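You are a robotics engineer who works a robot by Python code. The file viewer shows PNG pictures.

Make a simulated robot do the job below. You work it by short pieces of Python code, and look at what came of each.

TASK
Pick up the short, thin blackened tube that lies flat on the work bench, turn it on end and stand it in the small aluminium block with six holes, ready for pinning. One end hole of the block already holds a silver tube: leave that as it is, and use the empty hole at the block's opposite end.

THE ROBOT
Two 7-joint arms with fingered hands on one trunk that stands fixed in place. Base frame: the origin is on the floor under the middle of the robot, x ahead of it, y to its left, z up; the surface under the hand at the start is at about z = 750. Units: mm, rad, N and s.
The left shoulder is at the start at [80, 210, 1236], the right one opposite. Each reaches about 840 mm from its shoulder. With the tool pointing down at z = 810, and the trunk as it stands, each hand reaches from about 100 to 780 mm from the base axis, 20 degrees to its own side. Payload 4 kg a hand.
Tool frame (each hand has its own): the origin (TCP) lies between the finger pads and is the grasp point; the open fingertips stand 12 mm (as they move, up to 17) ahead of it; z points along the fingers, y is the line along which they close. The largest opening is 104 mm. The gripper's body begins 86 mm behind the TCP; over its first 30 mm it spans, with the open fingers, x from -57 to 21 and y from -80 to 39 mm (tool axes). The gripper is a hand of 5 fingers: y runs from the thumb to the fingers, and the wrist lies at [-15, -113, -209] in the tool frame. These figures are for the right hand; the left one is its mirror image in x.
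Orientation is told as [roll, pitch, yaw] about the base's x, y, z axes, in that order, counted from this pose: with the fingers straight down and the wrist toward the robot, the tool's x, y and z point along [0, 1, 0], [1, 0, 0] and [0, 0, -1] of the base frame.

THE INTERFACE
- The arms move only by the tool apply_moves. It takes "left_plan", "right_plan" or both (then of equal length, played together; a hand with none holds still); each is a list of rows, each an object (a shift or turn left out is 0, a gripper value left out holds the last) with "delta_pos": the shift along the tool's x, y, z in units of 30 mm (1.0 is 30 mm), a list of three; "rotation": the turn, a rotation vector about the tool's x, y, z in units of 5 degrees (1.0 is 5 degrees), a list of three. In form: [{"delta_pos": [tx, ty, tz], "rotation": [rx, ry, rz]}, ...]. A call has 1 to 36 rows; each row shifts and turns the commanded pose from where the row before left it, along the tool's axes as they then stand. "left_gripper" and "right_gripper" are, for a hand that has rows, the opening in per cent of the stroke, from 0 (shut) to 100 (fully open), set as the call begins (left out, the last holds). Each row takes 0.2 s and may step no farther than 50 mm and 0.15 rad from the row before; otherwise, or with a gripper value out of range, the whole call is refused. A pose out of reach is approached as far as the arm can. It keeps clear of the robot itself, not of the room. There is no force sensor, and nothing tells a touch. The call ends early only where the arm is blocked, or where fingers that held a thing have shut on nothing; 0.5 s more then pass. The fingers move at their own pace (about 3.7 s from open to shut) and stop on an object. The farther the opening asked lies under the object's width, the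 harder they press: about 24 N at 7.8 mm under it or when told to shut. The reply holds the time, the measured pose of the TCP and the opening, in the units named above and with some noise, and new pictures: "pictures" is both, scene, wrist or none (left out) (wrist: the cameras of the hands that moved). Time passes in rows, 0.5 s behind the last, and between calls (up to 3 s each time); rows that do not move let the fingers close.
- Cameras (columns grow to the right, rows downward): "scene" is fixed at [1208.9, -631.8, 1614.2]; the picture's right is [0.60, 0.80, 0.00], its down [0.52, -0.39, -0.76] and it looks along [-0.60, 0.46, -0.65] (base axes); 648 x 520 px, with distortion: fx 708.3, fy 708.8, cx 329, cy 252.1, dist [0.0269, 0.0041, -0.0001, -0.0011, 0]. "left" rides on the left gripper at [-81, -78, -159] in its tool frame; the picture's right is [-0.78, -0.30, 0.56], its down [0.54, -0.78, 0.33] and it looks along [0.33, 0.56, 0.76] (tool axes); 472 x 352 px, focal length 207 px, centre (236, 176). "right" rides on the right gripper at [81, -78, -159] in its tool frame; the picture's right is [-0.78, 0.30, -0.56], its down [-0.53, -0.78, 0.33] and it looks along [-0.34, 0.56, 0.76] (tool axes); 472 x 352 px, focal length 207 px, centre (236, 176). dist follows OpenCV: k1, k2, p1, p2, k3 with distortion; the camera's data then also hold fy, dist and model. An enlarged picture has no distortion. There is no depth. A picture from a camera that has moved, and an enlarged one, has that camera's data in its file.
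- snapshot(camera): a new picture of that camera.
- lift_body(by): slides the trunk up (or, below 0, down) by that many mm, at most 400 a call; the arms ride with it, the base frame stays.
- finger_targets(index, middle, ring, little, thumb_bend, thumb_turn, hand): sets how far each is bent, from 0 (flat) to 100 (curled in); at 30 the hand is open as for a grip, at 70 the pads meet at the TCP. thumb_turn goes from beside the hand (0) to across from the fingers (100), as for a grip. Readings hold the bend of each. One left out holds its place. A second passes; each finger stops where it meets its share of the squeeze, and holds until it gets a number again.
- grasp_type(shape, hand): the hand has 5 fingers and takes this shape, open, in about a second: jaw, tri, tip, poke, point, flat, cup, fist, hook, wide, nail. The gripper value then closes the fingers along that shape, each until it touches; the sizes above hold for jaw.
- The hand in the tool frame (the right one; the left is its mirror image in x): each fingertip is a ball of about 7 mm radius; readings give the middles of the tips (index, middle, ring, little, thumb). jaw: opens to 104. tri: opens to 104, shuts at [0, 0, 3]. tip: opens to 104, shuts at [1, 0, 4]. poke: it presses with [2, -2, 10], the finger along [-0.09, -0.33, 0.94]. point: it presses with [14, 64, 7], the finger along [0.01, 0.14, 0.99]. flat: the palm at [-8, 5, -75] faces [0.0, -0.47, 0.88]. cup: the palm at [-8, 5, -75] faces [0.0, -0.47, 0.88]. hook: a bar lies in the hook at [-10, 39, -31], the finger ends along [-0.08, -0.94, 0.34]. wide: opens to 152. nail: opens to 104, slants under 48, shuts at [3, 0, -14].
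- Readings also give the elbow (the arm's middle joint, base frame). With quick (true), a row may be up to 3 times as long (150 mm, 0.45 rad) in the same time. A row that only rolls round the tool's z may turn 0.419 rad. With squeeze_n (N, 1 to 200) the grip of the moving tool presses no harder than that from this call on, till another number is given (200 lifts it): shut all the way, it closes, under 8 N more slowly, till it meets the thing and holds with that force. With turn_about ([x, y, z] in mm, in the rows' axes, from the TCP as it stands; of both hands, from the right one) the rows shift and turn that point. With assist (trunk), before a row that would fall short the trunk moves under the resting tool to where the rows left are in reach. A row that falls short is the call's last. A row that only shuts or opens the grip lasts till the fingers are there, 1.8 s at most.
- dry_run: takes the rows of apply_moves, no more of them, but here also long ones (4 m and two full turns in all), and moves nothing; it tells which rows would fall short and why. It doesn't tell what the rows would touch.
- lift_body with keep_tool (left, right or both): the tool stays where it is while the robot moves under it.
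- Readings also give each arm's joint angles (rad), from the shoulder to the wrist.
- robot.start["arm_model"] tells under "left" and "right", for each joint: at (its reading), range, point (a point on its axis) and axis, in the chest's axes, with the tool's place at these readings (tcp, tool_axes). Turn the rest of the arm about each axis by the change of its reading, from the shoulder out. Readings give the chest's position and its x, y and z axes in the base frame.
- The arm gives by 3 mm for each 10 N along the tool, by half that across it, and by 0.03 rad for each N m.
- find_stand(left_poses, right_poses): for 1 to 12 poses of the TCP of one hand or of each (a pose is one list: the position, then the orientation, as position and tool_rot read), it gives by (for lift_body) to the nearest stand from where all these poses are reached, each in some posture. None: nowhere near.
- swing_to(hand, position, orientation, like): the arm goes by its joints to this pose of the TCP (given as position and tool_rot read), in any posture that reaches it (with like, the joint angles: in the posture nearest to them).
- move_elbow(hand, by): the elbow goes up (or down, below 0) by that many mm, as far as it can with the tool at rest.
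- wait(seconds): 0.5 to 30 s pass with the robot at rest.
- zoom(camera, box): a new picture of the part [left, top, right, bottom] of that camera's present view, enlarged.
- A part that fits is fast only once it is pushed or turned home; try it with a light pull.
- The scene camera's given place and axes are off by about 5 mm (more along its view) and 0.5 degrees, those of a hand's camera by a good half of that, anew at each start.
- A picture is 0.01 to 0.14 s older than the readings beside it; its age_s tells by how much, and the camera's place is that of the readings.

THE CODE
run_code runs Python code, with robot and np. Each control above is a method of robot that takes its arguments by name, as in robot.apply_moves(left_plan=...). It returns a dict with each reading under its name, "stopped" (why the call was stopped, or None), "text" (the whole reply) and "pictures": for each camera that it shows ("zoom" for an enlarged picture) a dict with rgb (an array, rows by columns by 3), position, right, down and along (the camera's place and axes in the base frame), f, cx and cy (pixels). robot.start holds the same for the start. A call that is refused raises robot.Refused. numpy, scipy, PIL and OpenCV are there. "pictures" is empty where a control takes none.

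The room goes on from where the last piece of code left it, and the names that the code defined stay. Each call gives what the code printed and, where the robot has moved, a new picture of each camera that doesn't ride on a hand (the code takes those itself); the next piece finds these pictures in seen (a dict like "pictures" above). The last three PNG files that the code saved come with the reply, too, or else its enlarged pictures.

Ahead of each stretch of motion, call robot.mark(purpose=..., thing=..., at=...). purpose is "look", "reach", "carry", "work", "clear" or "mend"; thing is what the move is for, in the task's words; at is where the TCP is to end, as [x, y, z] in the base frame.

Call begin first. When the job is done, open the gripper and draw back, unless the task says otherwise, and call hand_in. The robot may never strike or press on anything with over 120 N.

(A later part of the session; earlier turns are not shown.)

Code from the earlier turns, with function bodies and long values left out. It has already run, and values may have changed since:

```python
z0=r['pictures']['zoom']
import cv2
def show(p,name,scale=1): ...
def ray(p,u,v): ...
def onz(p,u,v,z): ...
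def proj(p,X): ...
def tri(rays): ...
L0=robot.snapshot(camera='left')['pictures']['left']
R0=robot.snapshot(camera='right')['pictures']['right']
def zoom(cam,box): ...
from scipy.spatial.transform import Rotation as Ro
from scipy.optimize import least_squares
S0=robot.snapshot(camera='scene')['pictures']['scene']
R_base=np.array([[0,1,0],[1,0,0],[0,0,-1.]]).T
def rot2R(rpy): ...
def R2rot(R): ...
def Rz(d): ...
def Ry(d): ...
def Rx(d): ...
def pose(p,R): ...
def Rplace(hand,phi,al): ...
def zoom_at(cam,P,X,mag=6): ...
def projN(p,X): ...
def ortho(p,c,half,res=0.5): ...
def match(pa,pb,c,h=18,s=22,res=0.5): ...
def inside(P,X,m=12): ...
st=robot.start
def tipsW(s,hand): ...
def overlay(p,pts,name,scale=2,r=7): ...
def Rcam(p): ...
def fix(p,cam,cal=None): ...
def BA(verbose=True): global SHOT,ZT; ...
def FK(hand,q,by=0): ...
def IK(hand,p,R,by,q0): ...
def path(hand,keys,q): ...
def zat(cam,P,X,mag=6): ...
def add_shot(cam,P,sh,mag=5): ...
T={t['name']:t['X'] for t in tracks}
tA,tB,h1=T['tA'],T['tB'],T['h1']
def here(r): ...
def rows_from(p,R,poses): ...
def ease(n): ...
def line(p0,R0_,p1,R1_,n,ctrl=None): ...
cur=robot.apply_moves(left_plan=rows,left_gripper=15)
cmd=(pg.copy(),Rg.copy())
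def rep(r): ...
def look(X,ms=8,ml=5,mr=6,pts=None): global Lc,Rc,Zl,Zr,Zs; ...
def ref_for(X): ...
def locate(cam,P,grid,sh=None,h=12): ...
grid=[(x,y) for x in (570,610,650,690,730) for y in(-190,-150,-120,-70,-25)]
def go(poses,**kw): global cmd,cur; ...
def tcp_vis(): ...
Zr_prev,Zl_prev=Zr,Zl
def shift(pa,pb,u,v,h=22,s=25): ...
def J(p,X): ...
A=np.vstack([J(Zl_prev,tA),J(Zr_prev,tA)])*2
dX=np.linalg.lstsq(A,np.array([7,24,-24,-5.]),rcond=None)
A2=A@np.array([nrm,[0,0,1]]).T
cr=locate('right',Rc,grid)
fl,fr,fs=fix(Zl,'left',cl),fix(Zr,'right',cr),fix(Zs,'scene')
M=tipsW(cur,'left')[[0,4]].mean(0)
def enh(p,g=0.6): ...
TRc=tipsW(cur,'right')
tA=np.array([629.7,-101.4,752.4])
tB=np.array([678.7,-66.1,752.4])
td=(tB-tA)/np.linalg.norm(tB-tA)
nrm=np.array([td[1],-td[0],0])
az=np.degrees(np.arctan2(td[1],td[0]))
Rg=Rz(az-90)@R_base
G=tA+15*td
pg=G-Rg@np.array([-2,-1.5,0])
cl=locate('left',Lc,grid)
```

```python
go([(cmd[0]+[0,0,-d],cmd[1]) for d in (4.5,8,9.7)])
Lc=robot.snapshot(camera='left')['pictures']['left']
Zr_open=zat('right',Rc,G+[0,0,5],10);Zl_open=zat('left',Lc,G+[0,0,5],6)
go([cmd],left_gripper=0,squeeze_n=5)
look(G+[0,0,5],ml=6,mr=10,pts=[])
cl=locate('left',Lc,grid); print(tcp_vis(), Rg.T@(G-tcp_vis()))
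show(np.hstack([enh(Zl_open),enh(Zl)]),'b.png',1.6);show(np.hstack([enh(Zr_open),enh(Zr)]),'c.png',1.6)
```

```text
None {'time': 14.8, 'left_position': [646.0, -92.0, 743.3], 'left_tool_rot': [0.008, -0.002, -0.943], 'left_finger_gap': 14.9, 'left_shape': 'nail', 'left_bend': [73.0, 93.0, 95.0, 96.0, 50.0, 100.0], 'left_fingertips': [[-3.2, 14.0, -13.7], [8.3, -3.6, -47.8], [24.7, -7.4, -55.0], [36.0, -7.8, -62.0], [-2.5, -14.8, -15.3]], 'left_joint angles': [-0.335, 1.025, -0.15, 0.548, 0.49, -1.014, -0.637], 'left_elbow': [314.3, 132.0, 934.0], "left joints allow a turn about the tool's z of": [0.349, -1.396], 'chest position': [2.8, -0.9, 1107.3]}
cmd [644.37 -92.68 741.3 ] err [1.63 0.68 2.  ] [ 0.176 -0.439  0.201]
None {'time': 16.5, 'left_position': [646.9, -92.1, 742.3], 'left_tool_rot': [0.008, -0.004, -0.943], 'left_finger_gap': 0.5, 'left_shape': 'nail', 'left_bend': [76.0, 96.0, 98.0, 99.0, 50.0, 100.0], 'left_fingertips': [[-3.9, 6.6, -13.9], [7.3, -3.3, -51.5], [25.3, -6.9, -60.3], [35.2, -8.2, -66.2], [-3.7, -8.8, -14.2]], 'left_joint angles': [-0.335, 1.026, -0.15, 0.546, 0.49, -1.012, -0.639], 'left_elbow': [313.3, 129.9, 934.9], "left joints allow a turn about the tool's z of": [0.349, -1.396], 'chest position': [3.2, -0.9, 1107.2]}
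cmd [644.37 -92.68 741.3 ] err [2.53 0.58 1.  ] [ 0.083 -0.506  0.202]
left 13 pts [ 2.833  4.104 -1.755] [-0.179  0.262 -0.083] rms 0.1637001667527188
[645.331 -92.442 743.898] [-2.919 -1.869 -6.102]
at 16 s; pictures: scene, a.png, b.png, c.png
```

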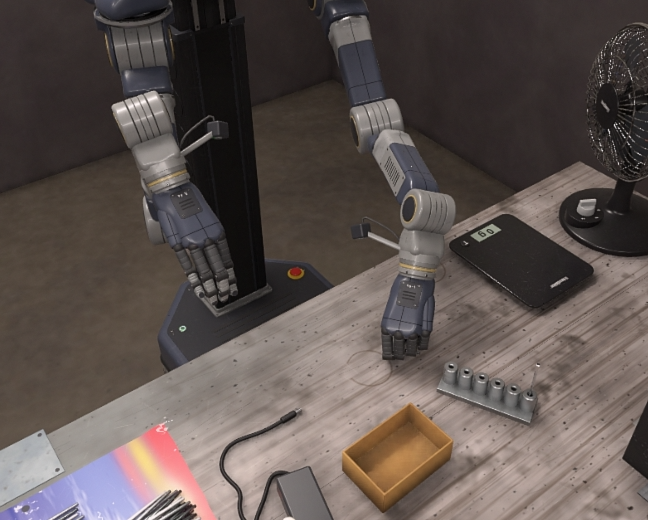

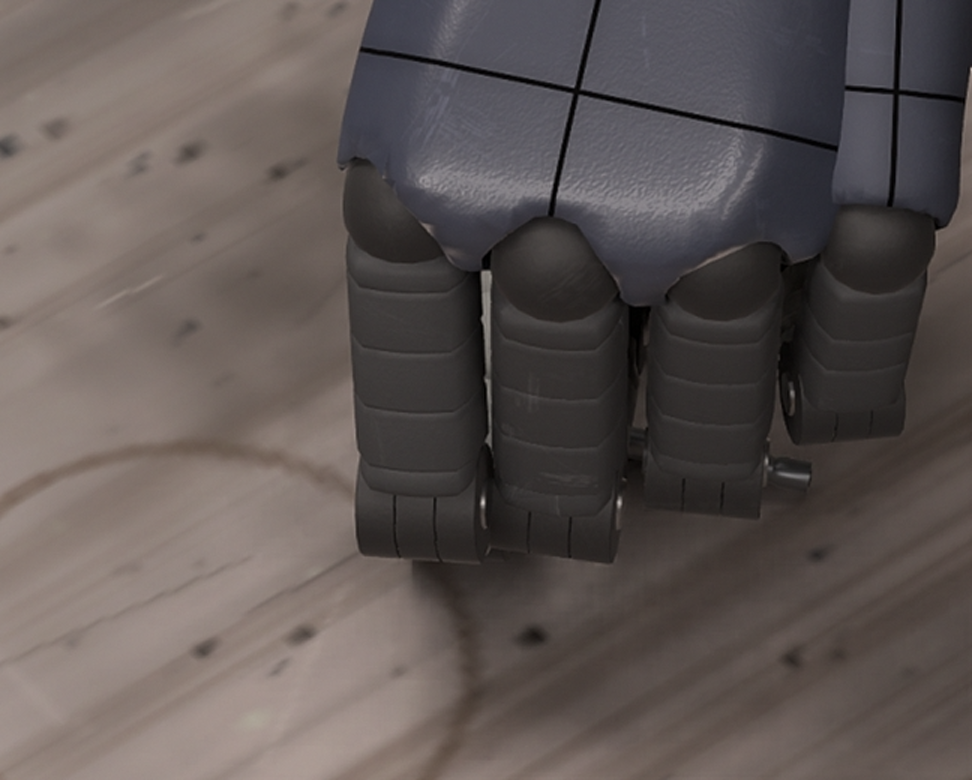

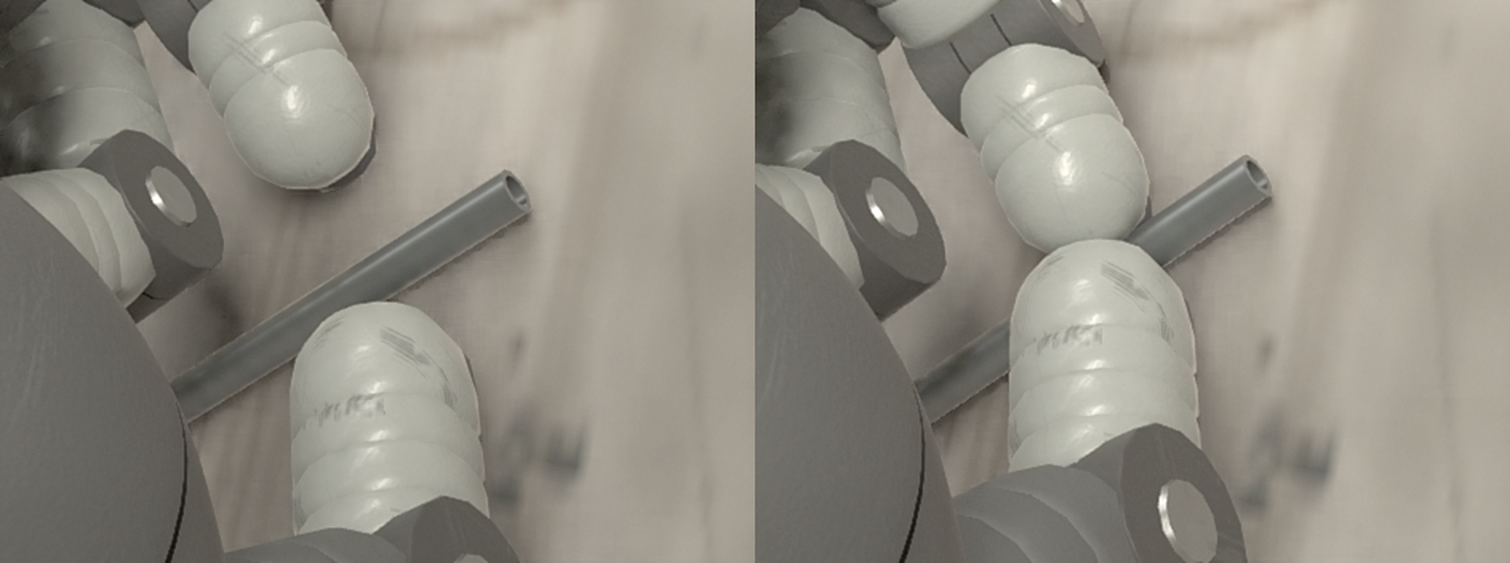

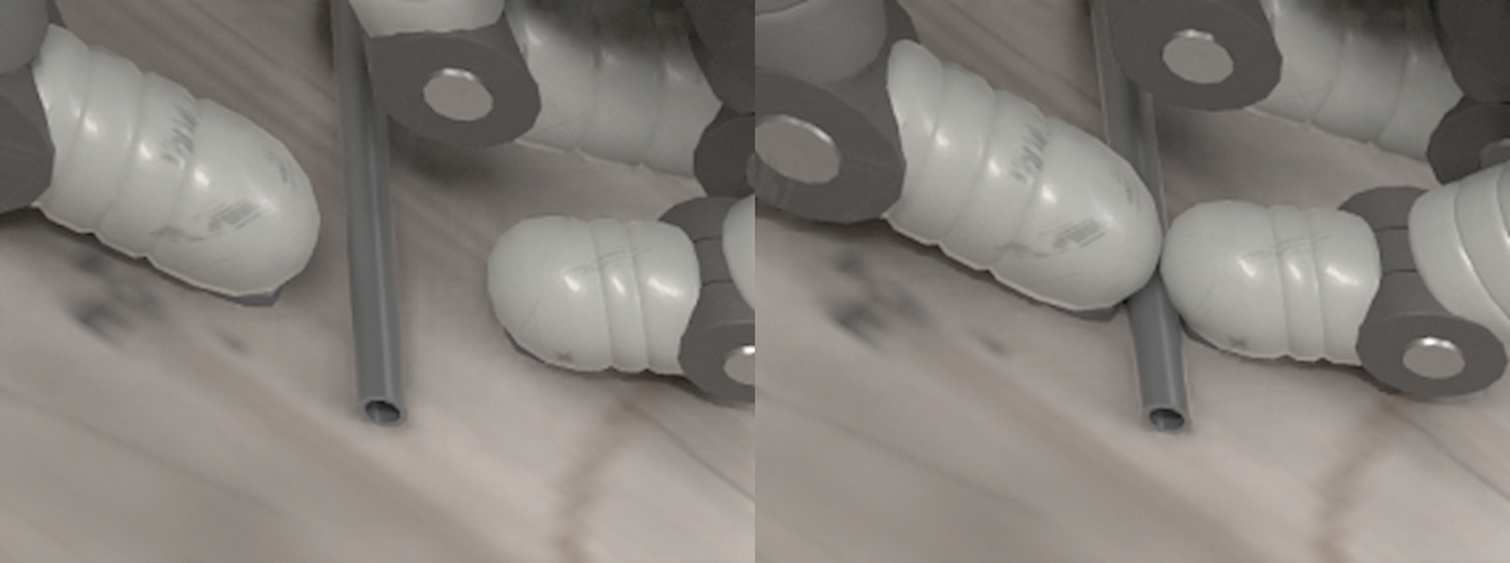

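```python
robot.mark(purpose='carry',thing='blackened tube',at=[float(h1[0]+4),float(h1[1]-3),820.0])
go([(cmd[0]+[0,0,d],cmd[1]) for d in (8,16)])
look(G+[8,8,14],ms=7,ml=4,mr=7,pts=[])
```

```text
None {'time': 17.3, 'left_position': [647.0, -89.5, 756.3], 'left_tool_rot': [0.008, 0.0, -0.943], 'left_finger_gap': 0.0, 'left_shape': 'nail', 'left_bend': [76.0, 100.0, 100.0, 100.0, 50.0, 100.0], 'left_fingertips': [[-3.9, 6.6, -13.9], [8.2, -3.2, -57.6], [24.6, -5.9, -64.2], [37.2, -6.3, -69.1], [-3.7, -8.8, -14.2]], 'left_joint angles': [-0.33, 1.028, -0.154, 0.592, 0.482, -1.056, -0.616], 'left_elbow': [312.5, 132.1, 936.1], "left joints allow a turn about the tool's z of": [0.349, -1.571], 'chest position': [3.8, -1.0, 1106.8]}
cmd [644.37 -92.68 757.3 ] err [ 2.63  3.18 -1.  ] [ 0.269 -0.371  0.201]
at 17 s; pictures: scene, a.png, b.png, c.png
```

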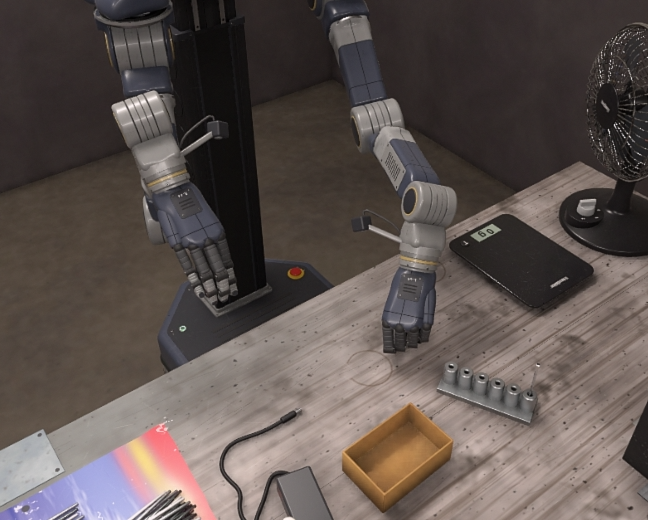

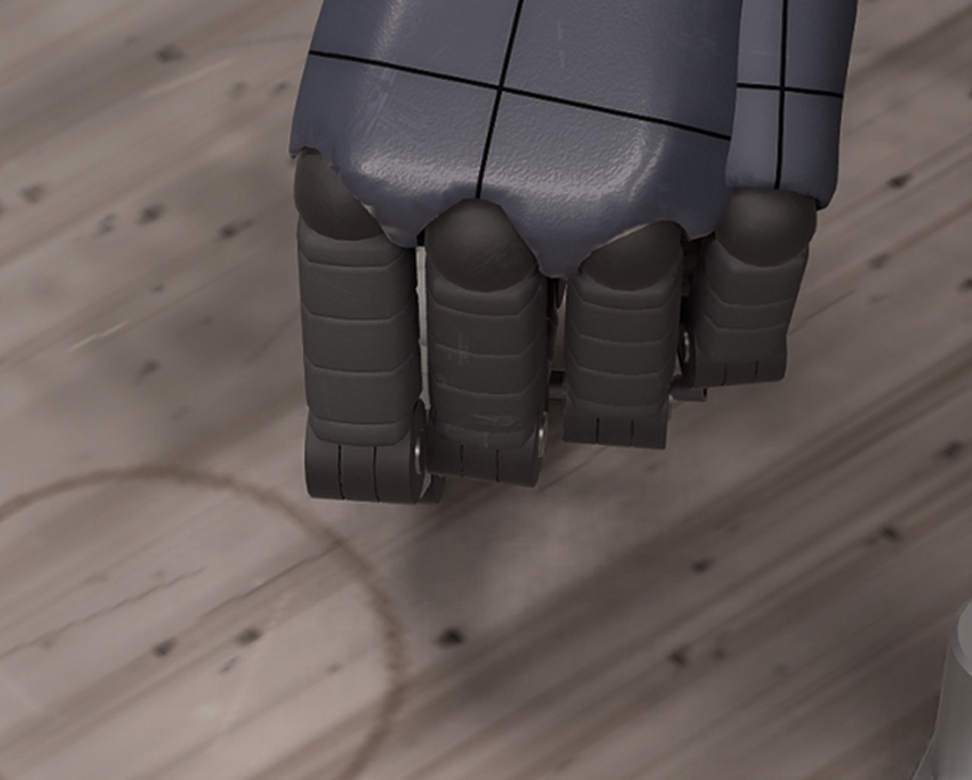

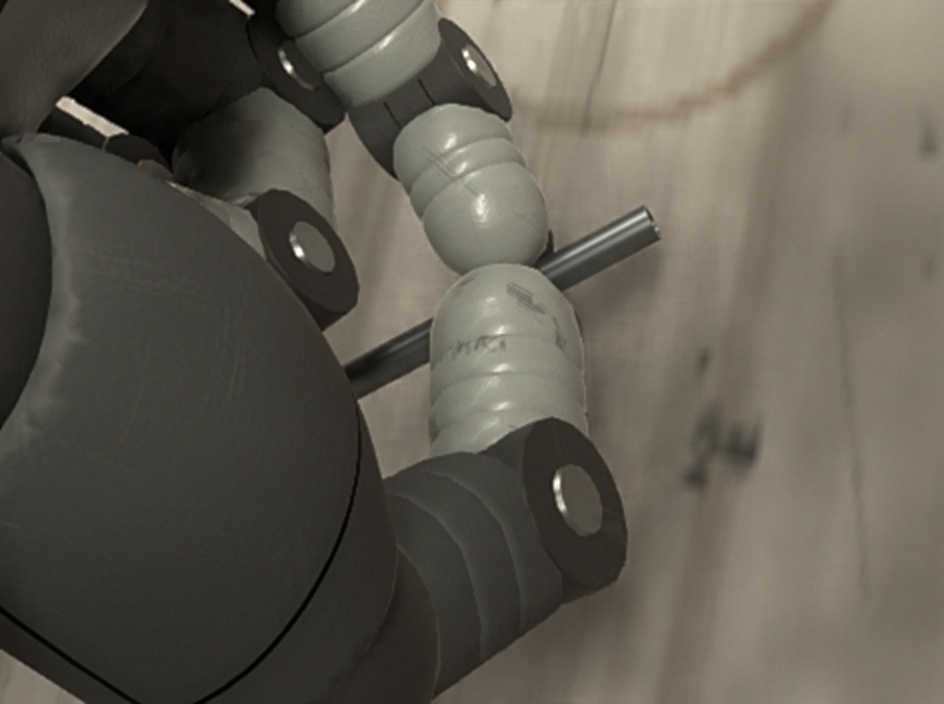

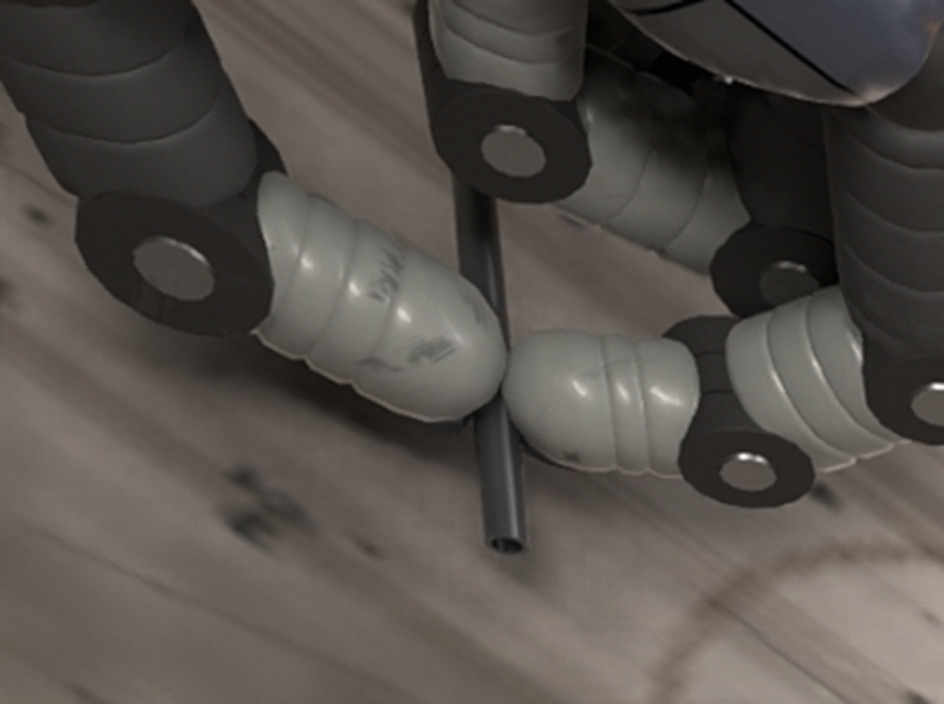

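```python
cl=locate('left',Lc,grid);cr=locate('right',Rc,grid)
fl,fr,fs=fix(Zl,'left',cl),fix(Zr,'right',cr),fix(Zs,'scene')
def fit_tube(endsA,endsB,online,A0,d0,Lt=60.2):
    def f(x):
        A=x[:3];d=x[3:]/np.linalg.norm(x[3:]);r=[np.linalg.norm(x[3:])-1]
        for o,e in endsA: r+=list(np.cross(A-o,e))
        for o,e in endsB: r+=list(np.cross(A+Lt*d-o,e))
        for o,e in online: n=np.cross(d,e); r.append((A-o)@n/np.linalg.norm(n))
        return r
    s=least_squares(f,np.r_[A0,d0]); print('res',s.fun); A=s.x[:3];d=s.x[3:]/np.linalg.norm(s.x[3:]); return A,d
A,d=fit_tube([ray(fl,651/2,224/2),ray(fr,506/2,545/2)],[ray(fs,707/1.5,387/1.5)],[ray(fl,385/2,364/2),ray(fr,477/2,220/2)],tA,td)
p,R=here(cur);p=tcp_vis();print(p,A,A+60.2*d,'tool',R.T@(A-p),R.T@(A+60.2*d-p),R.T@d, np.degrees(np.arcsin(d[2])))
show(enh(zat('scene',S0,A+50*d,14),0.5),'a.png',1.5)
Zl2=zat('left',Lc,G+[8,8,14],4); show(enh(Zl2),'b.png',2); show(enh(zat('right',Rc,A+15*d,12),0.5),'c.png',2)
```

```text
left 15 pts [ 1.728  4.305 -1.475] [-0.149  0.247  0.073] rms 0.17829602863703073
right 16 pts [ 0.45  -0.603  3.801] [ 0.236 -0.218  0.135] rms 0.13831325444957043
res [ 0.    -0.015 -0.101  0.009 -0.017  0.101  0.031 -0.007 -0.011 -0.003
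  0.053 -0.057]
[644.446 -90.475 757.225] [ 631.036 -100.841  761.104] [676.899 -64.508 775.266] tool [-16.909   0.513  -4.014] [ 41.661  -1.954 -17.708] [ 0.973 -0.041 -0.227] 13.606382324658261
at 17 s; pictures: a.png, b.png, c.png
```

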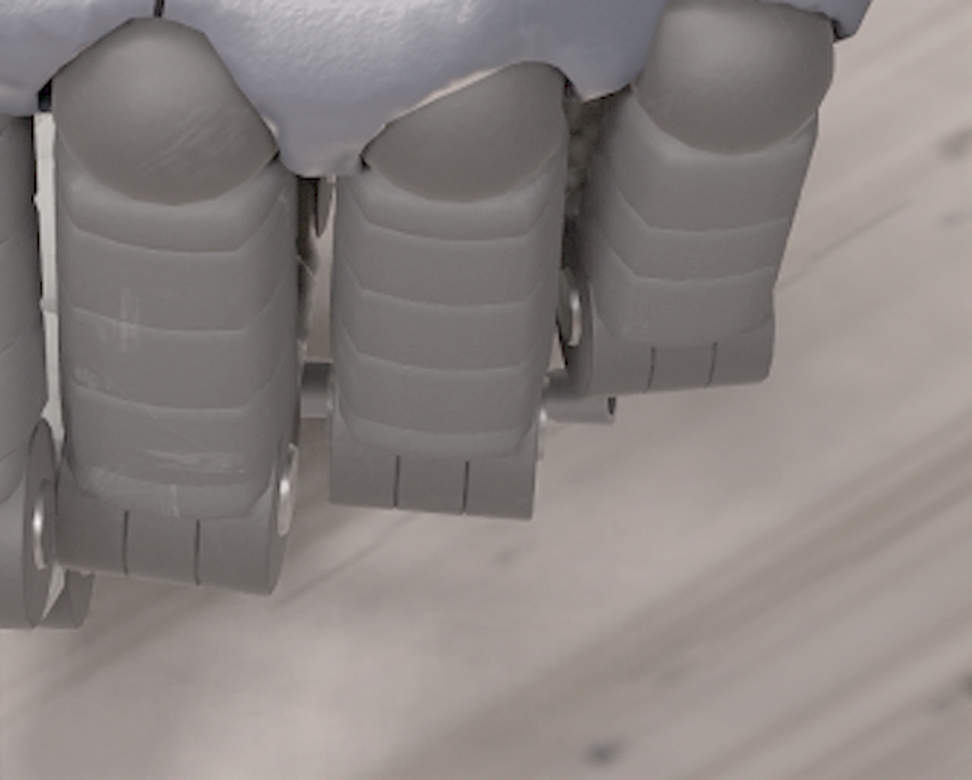

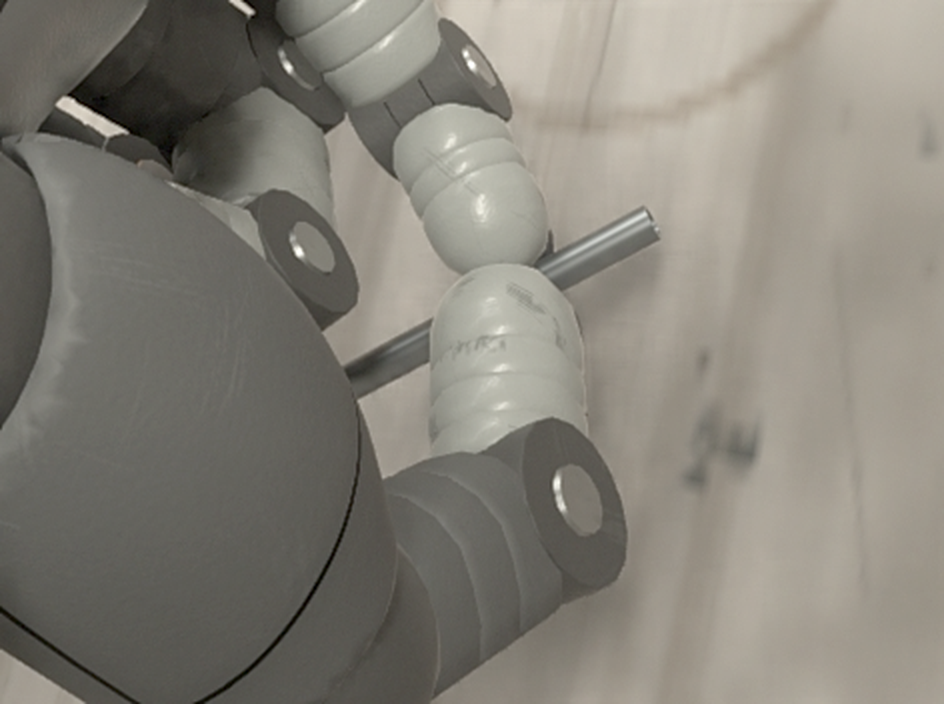

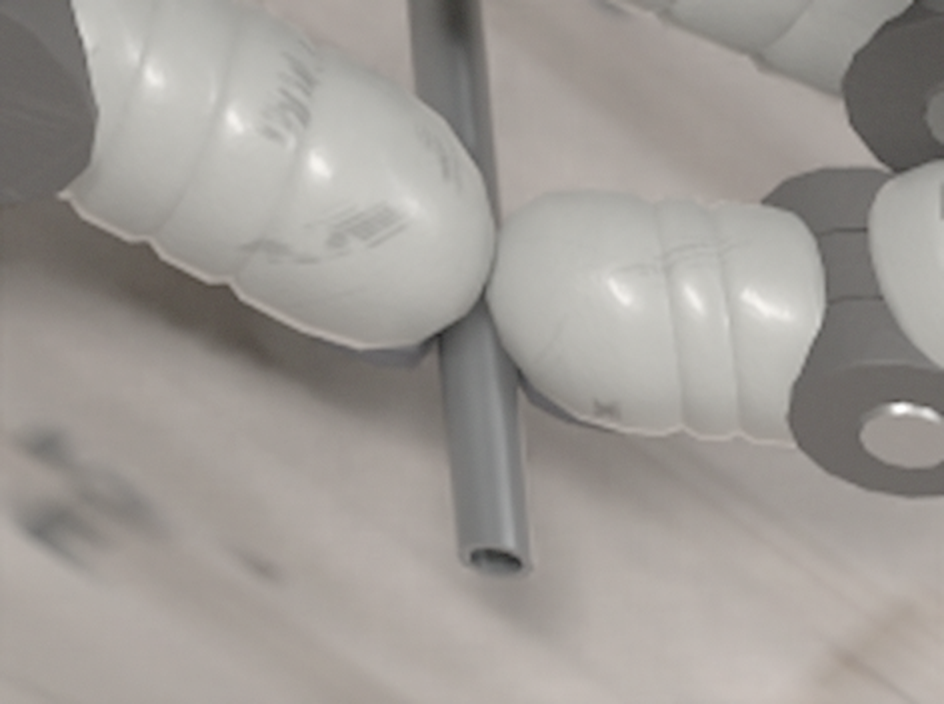

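```python
A_t,d_t=R.T@(A-p),R.T@d; B_t=A_t+60.2*d_t
def joints(hand,r):
    q=np.array(r[hand+'_joint angles']); by=r['chest position'][2]-st['chest position'][2]
    a,b,pts=FK(hand,q,by); q2=q.copy(); q2[5]+=0.01; ax=Ro.from_matrix(FK(hand,q2,by)[1]@b.T).as_rotvec()/0.01
    return pts+(np.array(r[hand+'_position'])-a),ax
def circ(c,ax,r,n=36):
    u=np.cross(ax,[0.3,0.2,1]);u/=np.linalg.norm(u);v=np.cross(ax,u);return [c+r*(np.cos(t)*u+np.sin(t)*v) for t in np.linspace(0,2*np.pi,n,endpoint=False)]
for hand,nm in(('left','a.png'),('right','b.png')):
    pts,ax=joints(hand,cur);w=pts[5]; Rh=rot2R(cur[hand+'_tool_rot']); ha=Rh@np.array([0,0.605,0.796])
    P=fix(zat('scene',S0,w-[0,0,20],4),'scene')
    overlay(P,circ(w+37*ax,ax,34)+circ(w-37*ax,ax,34)+circ(w+70*ha,ha,35),nm,1.5,0)
for c in [(165,373),(333,287),(580,162)]: print(onz(fix(S0,'scene'),*c,750))
print(tri([ray(fix(z0,'scene'),156,331),ray(fix(L0,'left'),805/2,124/2),ray(fix(R0,'right'),364/2,153/2)]))
```

```text
[ 466.143 -416.35   750.   ]
[466.122 -84.004 750.   ]
[469.841 599.471 750.   ]
(array([ 778.455, -172.161,  817.57 ]), [8.425326480255974, 23.417031331013668, 25.648854544294174])
at 17 s; pictures: a.png, b.png
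```

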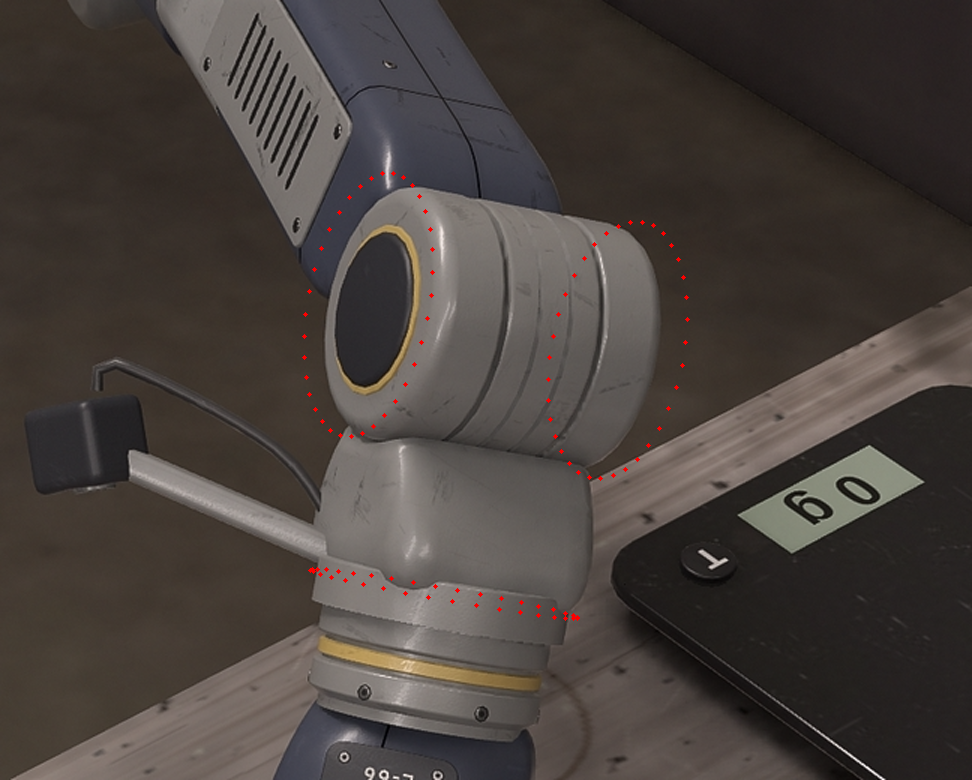

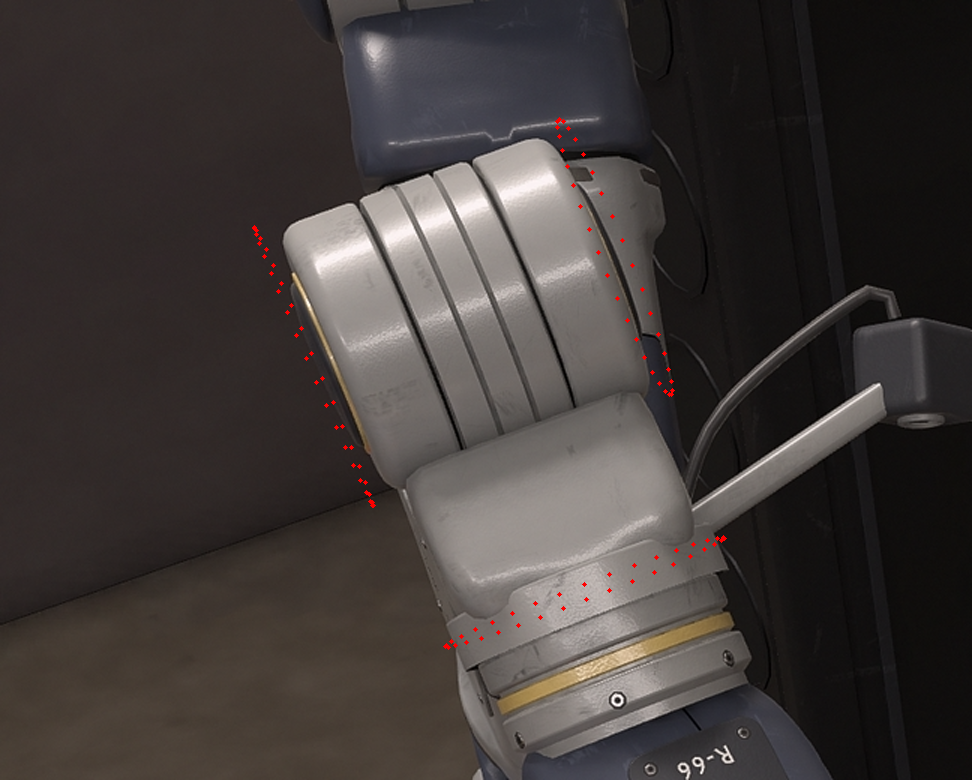

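```python
W_t=np.array([15,-113,-209.])
def place_R(psi,th,d_t,B_t):
    u=-d_t; f=B_t-W_t; f-=u*(f@u); f/=np.linalg.norm(f); Mt=np.array([f,np.cross(u,f),u]).T
    return Rz(psi)@Ry(th)@Mt.T
def place_pose(Bw,psi,th): R=place_R(psi,th,d_t,B_t); return np.array(Bw)-R@B_t,R
side=np.array([[58,20,-70],[58,0,-100],[57,-20,-116],[50,-60,-140],[55,25,-50.]])
PSI=-17
for dz,th in((20,12),(0,12),(-10,11),(-13,11)):
    p1,R1_=place_pose(h1+[0,0,dz],PSI,th); print(dz,th,p1,'wrist',p1+R1_@W_t,'side',(p1+side@R1_.T)[:,2],'z',R1_[:,2])
p1,R1_=place_pose(h1+[0,0,16],PSI,12)
poses=line(*cmd,p1,R1_,28,ctrl=[660,-88,870])
q=np.array(cur['left_joint angles'])
for pp,RR in poses[1::3]+[place_pose(h1+[0,0,-13],PSI,11)]:
    q,e=IK('left',pp,RR,-130,q); print(pp.round(),'B',(pp+RR@B_t).round(),'W',(pp+RR@W_t).round(),'side',(pp+side@RR.T)[:,2].min().round(),q.round(2),round(e,1),FK('left',q,-130)[2][3].round())
print(robot.dry_run(left_plan=rows_from(*cmd,poses+[place_pose(h1+[0,0,-13],PSI,11)]))['text'])
```

```text
20 12 [764.003 -79.122 852.493] wrist [538.102  -6.136 834.689] side [790.064 789.894 791.39  799.748 793.695] z [ 0.687 -0.725  0.048]
0 12 [764.003 -79.122 832.493] wrist [538.102  -6.136 814.689] side [770.064 769.894 771.39  779.748 773.695] z [ 0.687 -0.725  0.048]
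-10 11 [763.295 -78.905 822.765] wrist [537.726  -6.021 800.82 ] side [759.466 758.668 759.749 767.396 763.443] z [ 0.686 -0.725  0.063]
-13 11 [763.295 -78.905 819.765] wrist [537.726  -6.021 797.82 ] side [756.466 755.668 756.749 764.396 760.443] z [ 0.686 -0.725  0.063]
[645. -93. 761.] B [677. -66. 777.] W [590.  12. 967.] side 810.0 [-0.33  1.03 -0.14  0.59  0.5  -1.05 -0.61] 0.0 [316. 133. 935.]
[648. -92. 775.] B [677. -60. 788.] W [585.  32. 968.] side 821.0 [-0.31  0.98 -0.09  0.69  0.53 -1.05 -0.54] 0.0 [308. 140. 922.]
[654. -91. 797.] B [679. -53. 802.] W [575.  60. 964.] side 834.0 [-0.29  0.9  -0.    0.81  0.6  -1.   -0.43] 0.0 [293. 146. 903.]
[665. -89. 819.] B [682. -47. 813.] W [560.  82. 947.] side 841.0 [-0.31  0.81  0.1   0.91  0.68 -0.88 -0.3 ] 0.0 [273. 147. 884.]
[682. -87. 836.] B [690. -46. 818.] W [544.  88. 920.] side 839.0 [-0.36  0.73  0.21  0.96  0.78 -0.68 -0.17] 0.0 [252. 141. 869.]
[703. -85. 848.] B [702. -50. 818.] W [532.  76. 888.] side 828.0 [-0.44  0.69  0.31  0.93  0.94 -0.43 -0.1 ] 0.0 [237. 130. 862.]
[726. -82. 852.] B [718. -57. 815.] W [528.  49. 861.] side 814.0 [-0.54  0.71  0.44  0.82  1.39 -0.2  -0.39] 0.0 [233. 109. 867.]
[747. -81. 851.] B [735. -65. 810.] W [531.  19. 842.] side 798.0 [-0.73  0.89  1.08  0.66  1.85 -0.3  -1.16] 0.0 [239.  45. 910.]
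[761. -79. 849.] B [747. -70. 807.] W [537.  -2. 833.] side 788.0 [-0.71  1.    1.35  0.5   2.03 -0.4  -1.51] 0.0 [257.  32. 940.]
[763. -79. 820.] B [750. -71. 777.] W [538.  -6. 798.] side 756.0 [-0.58  1.01  1.45  0.23  2.11 -0.56 -1.73] 0.0 [281.  56. 943.]
every row is in reach
left fingertips at the last pose, as now bent (base frame): [[759.0, -63.0, 822.0], [723.0, -39.0, 808.0], [716.0, -37.0, 791.0], [712.0, -35.0, 778.0], [747.0, -72.0, 822.0]]
at 17 s; pictures: scene
```

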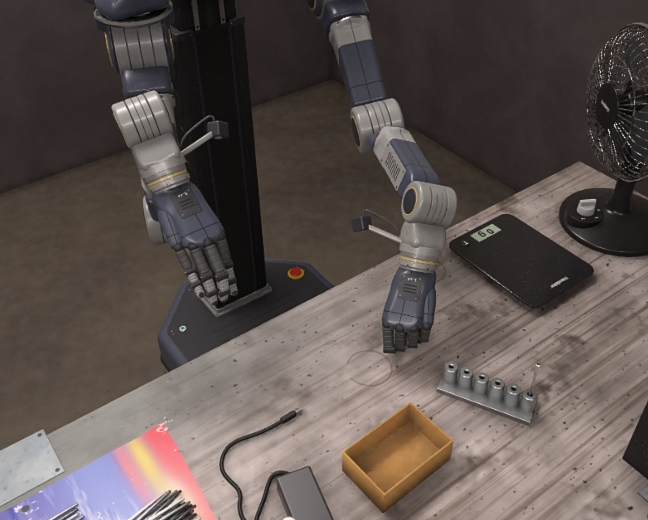

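```python
robot.mark(purpose='carry',thing='blackened tube',at=[763.0,-79.0,820.0])
Zl_hold=Zl
go(poses)
look(h1+[0,0,28],ms=8,ml=3.5,mr=6,pts=[])
```

```text
None {'time': 23.5, 'left_position': [764.6, -76.5, 847.5], 'left_tool_rot': [-1.619, 0.061, 0.758], 'left_finger_gap': 0.0, 'left_shape': 'nail', 'left_bend': [76.0, 100.0, 100.0, 100.0, 50.0, 100.0], 'left_fingertips': [[-3.3, 5.6, -14.0], [8.2, -3.2, -57.6], [26.4, -5.1, -64.0], [37.2, -6.3, -69.1], [-3.7, -8.8, -14.2]], 'left_joint angles': [-0.7, 0.986, 1.278, 0.48, 2.197, -0.394, -1.583], 'left_elbow': [257.8, 37.4, 937.6], "left joints allow a turn about the tool's z of": [0.349, -0.349], 'chest position': [3.7, -1.2, 1106.8]}
cmd [764.003 -79.122 848.493] err [ 0.597  2.622 -0.993] [ 0.077 -0.104  0.132]
at 24 s; pictures: scene, a.png, b.png, c.png
```

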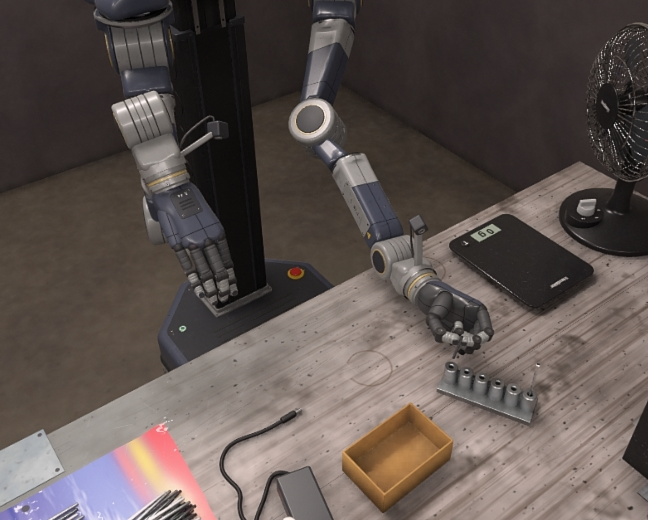

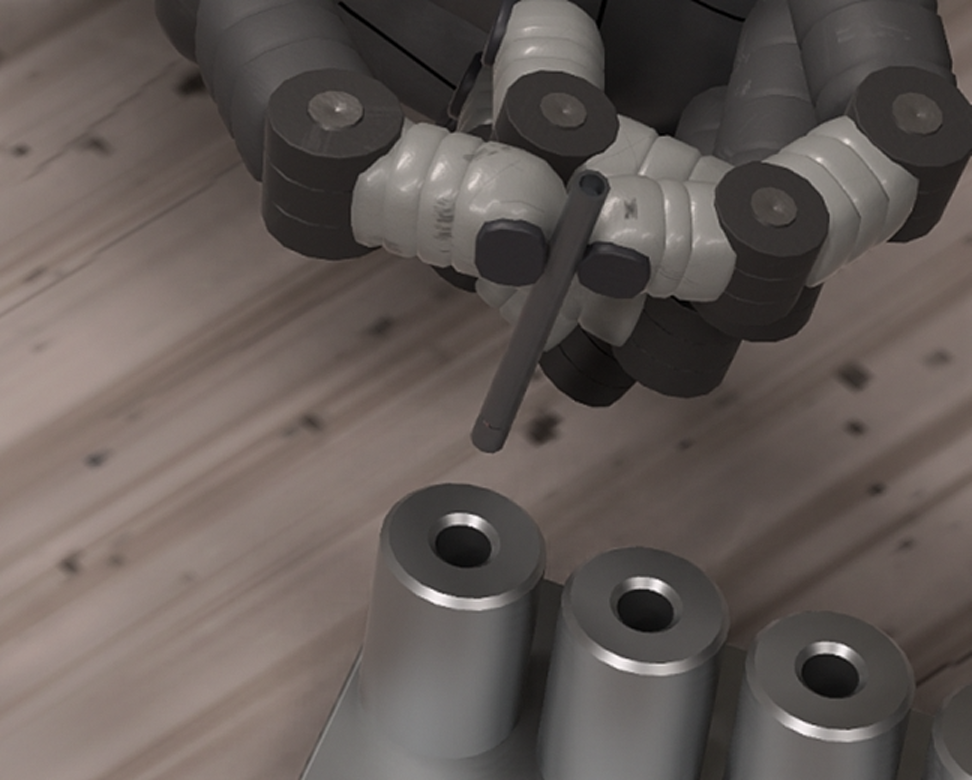

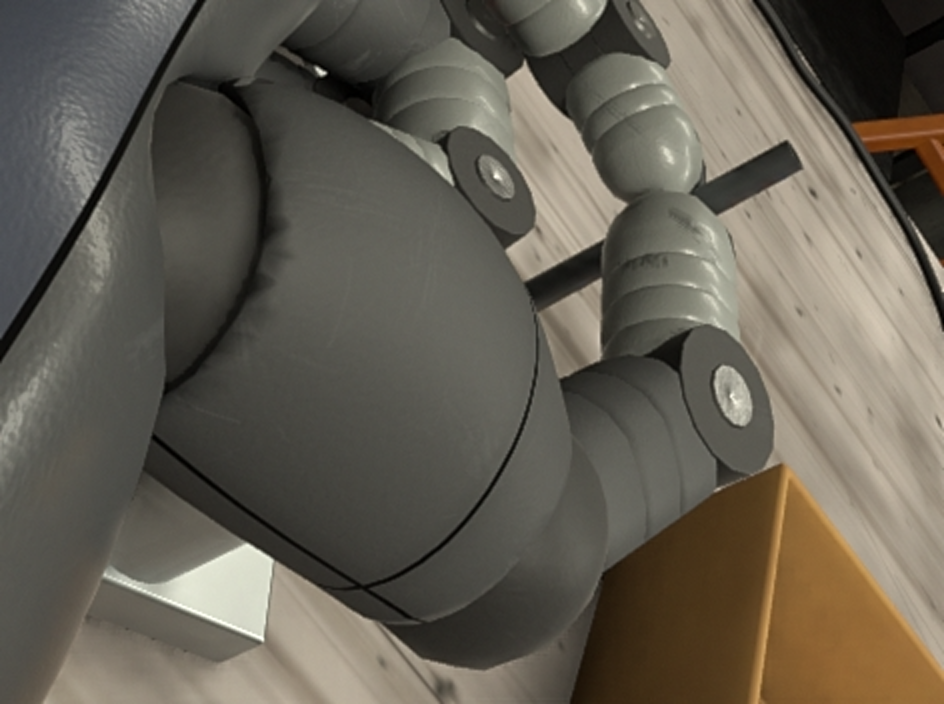

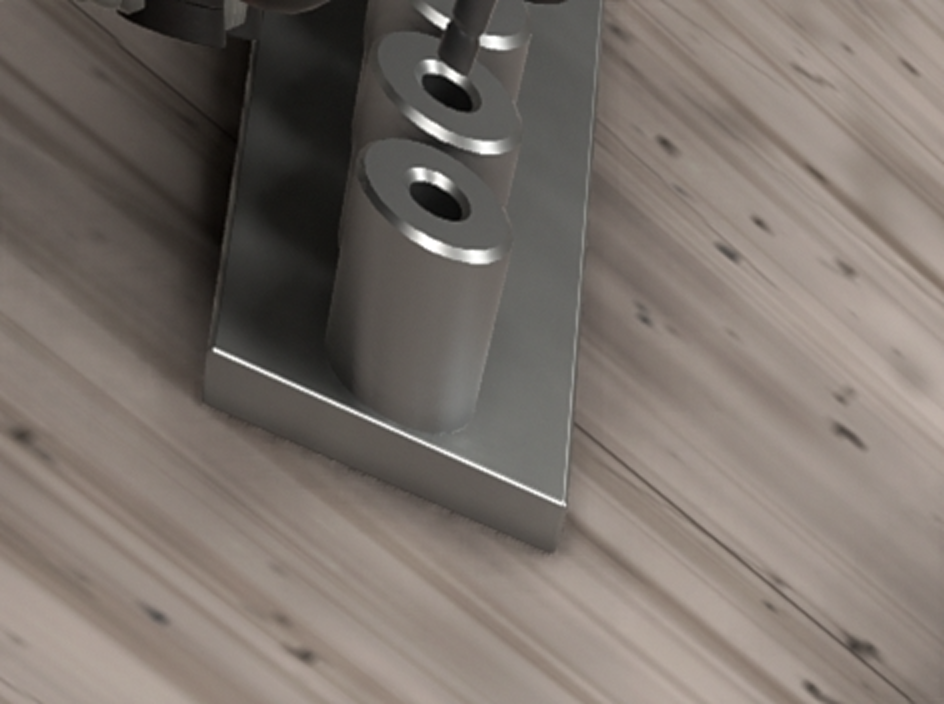

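```python
fs,fr,fl=fix(Zs,'scene'),fix(Zr,'right'),fix(Zl,'left')
Hh,e=tri([ray(fs,464/1.5,541/1.5),ray(fr,438/2,195/2)]);print(Hh,e)
Bw,e=tri([ray(fs,488/1.5,439/1.5),ray(fr,454/2,62/2)]);print(Bw,e,Bw-Hh)
Aw,e=tri([ray(fs,592/1.5,184/1.5),ray(fl,795/2,156/2)]);print(Aw,e,Aw-Bw,np.linalg.norm(Aw-Bw))
p,R=here(cur);print(p+R@A_t,p+R@B_t)
print((np.array([651,224])/2-[Zl_hold['cx'],Zl_hold['cy']])/Zl_hold['f']*185,(np.array([795,156])/2-[Zl['cx'],Zl['cy']])/Zl['f']*185)
Zs2=zat('scene',S0,h1+[0,0,10],16);Zr2=zat('right',Rc,h1+[0,0,8],14)
show(enh(Zs2),'a.png',1.5);show(enh(Zr2),'b.png',2)
show(enh(zoom('right',[0,0,200,149])),'c.png',2)
pts,ax=joints('left',cur);print(pts[5],ax)
```

```text
[750.624 -71.174 791.299] [0.46440737086161155, 0.4644073708617804]
[750.758 -69.809 809.91 ] [0.5170377263315936, 0.5170377263315729] [ 0.134  1.365 18.611]
[761.29  -71.533 866.021] [0.02600632078246341, 0.026006320782503447] [10.533 -1.724 56.111] 57.11653195000776
[762.394 -71.945 864.134] [750.524 -68.233 805.233]
[11.053 20.543] [11.539 20.397]
[538.112  -4.198 829.008] [ 0.165  0.982 -0.088]
at 24 s; pictures: a.png, b.png, c.png
```

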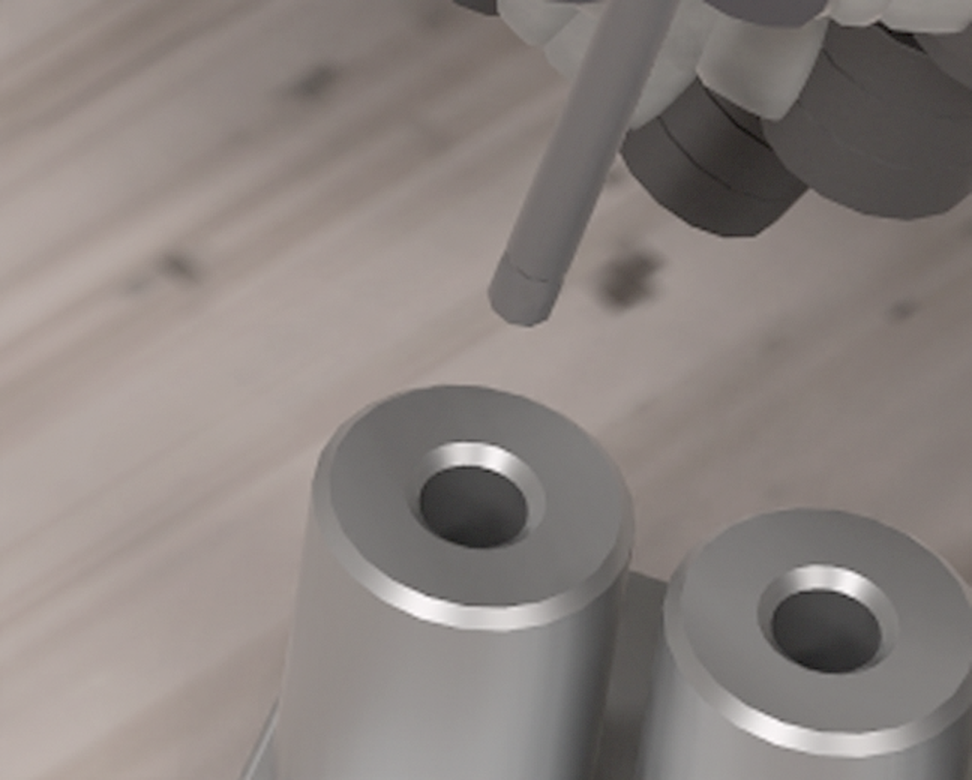

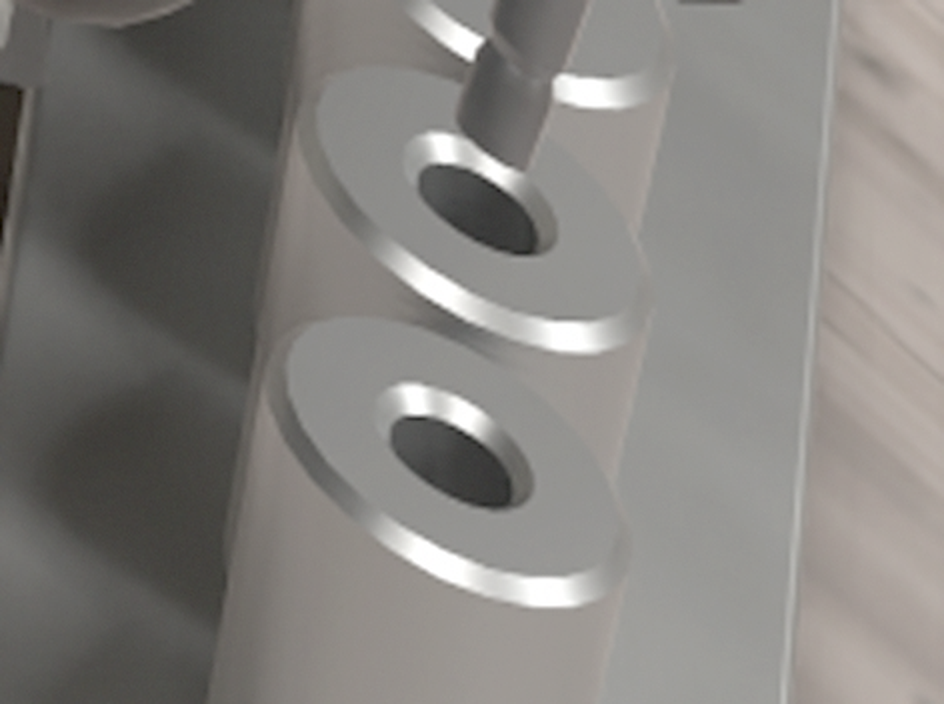

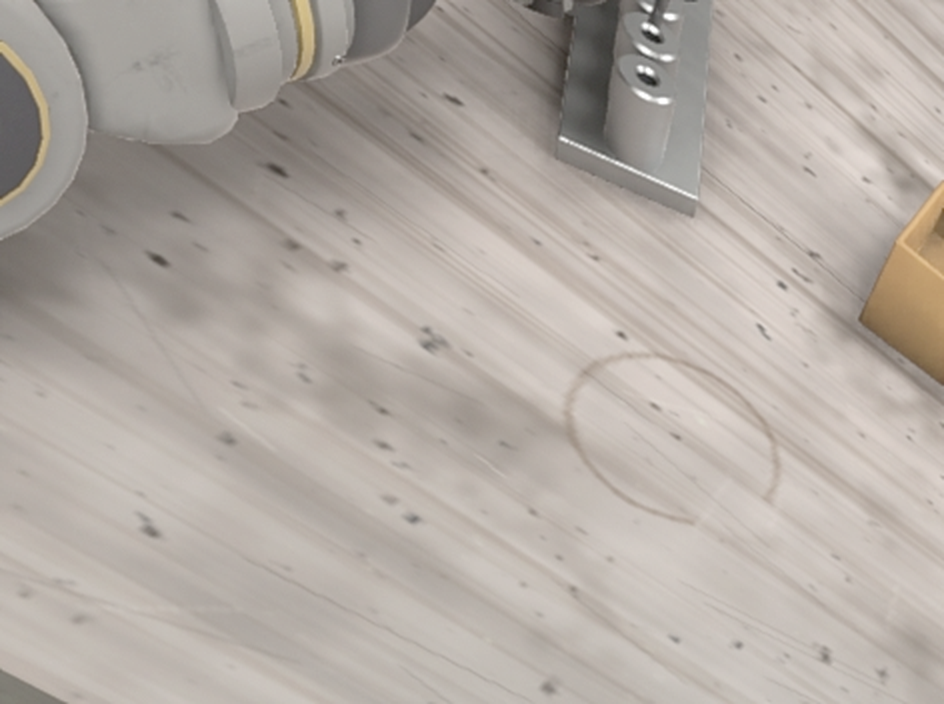

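```python
cr=locate('right',Rc,grid)
grid2=[(x,y) for x in (600,640,680,720) for y in(-270,-230,-190,-150,-115)]
cl=locate('left',Lc,grid2)
fs,fr,fl=fix(Zs,'scene'),fix(Zr,'right',cr),fix(Zl,'left',cl); fs2,fr2=fix(Zs2,'scene'),fix(Zr2,'right',cr)
Hh,e=tri([ray(fs2,475/1.5,495/1.5),ray(fr2,454/2,446/2)]);print('H',Hh,e)
Bw,e=tri([ray(fs2,522/1.5,297/1.5),ray(fr2,495/2,139/2)]);print('B',Bw,e,Bw-Hh)
Aw,e=tri([ray(fs,592/1.5,184/1.5),ray(fl,795/2,156/2)]);print('A',Aw,e,Aw-Bw,np.linalg.norm(Aw-Bw))
pv=tcp_vis();print('tcp',pv,pv+R@A_t,pv+R@B_t)
for n,uv,xt in [('little',(598,407),50),('ring',(690,397),37),('ringmid',(615,345),35),('mid',(775,341),18)]:
    o,dd=ray(fs,uv[0]/1.5,uv[1]/1.5); s=(xt-(o-pv)@R[:,0])/(dd@R[:,0]);X=o+s*dd; row=(T['h6']-h1)/120; print(n,X,R.T@(X-pv),'along row',(X-h1)@row,'off row',(X-h1)@np.array([-row[1],row[0],0]))
P=fix(zat('scene',S0,pv+R@np.array([15,-60,-130]),3.6),'scene'); w=pv+R@W_t
overlay(P,circ(w-33*ax,ax,32),'a.png',1.5,0);print(w)
```

```text
right 22 pts [-0.233 -0.673  4.056] [ 0.239 -0.119  0.041] rms 0.1945778409039866
left 2 pts [2.382 5.821 1.18 ] [-0.096  0.328 -0.046] rms 0.16561406226613046
H [749.965 -70.757 790.189] [0.015361532935823338, 0.015361532935854261]
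B [750.16  -69.484 808.882] [0.022534413838678092, 0.022534413838702045] [ 0.195  1.273 18.693]
A [761.059 -72.759 866.029] [1.136024930025769, 1.13602493002576] [10.899 -3.275 57.147] 58.26927925730242
tcp [766.281 -79.467 847.27 ] [764.075 -74.912 863.904] [752.204 -71.201 805.003]
little [746.7   -44.732 794.659] [ 50.     12.849 -41.144] along row 9.133445454576911 off row 24.732499255841386
ring [759.691 -43.47  807.457] [ 37.     22.351 -32.493] along row 21.2398191676642 off row 19.910300746908025
ringmid [749.131 -46.557 809.818] [ 35.     12.434 -37.42 ] along row 10.416737317695901 off row 21.994397325505563
mid [769.987 -42.26  826.306] [ 18.     29.496 -25.369] along row 30.904746971191617 off row 16.27530381326971
[540.245  -6.98  829.152]
at 24 s; pictures: a.png
```

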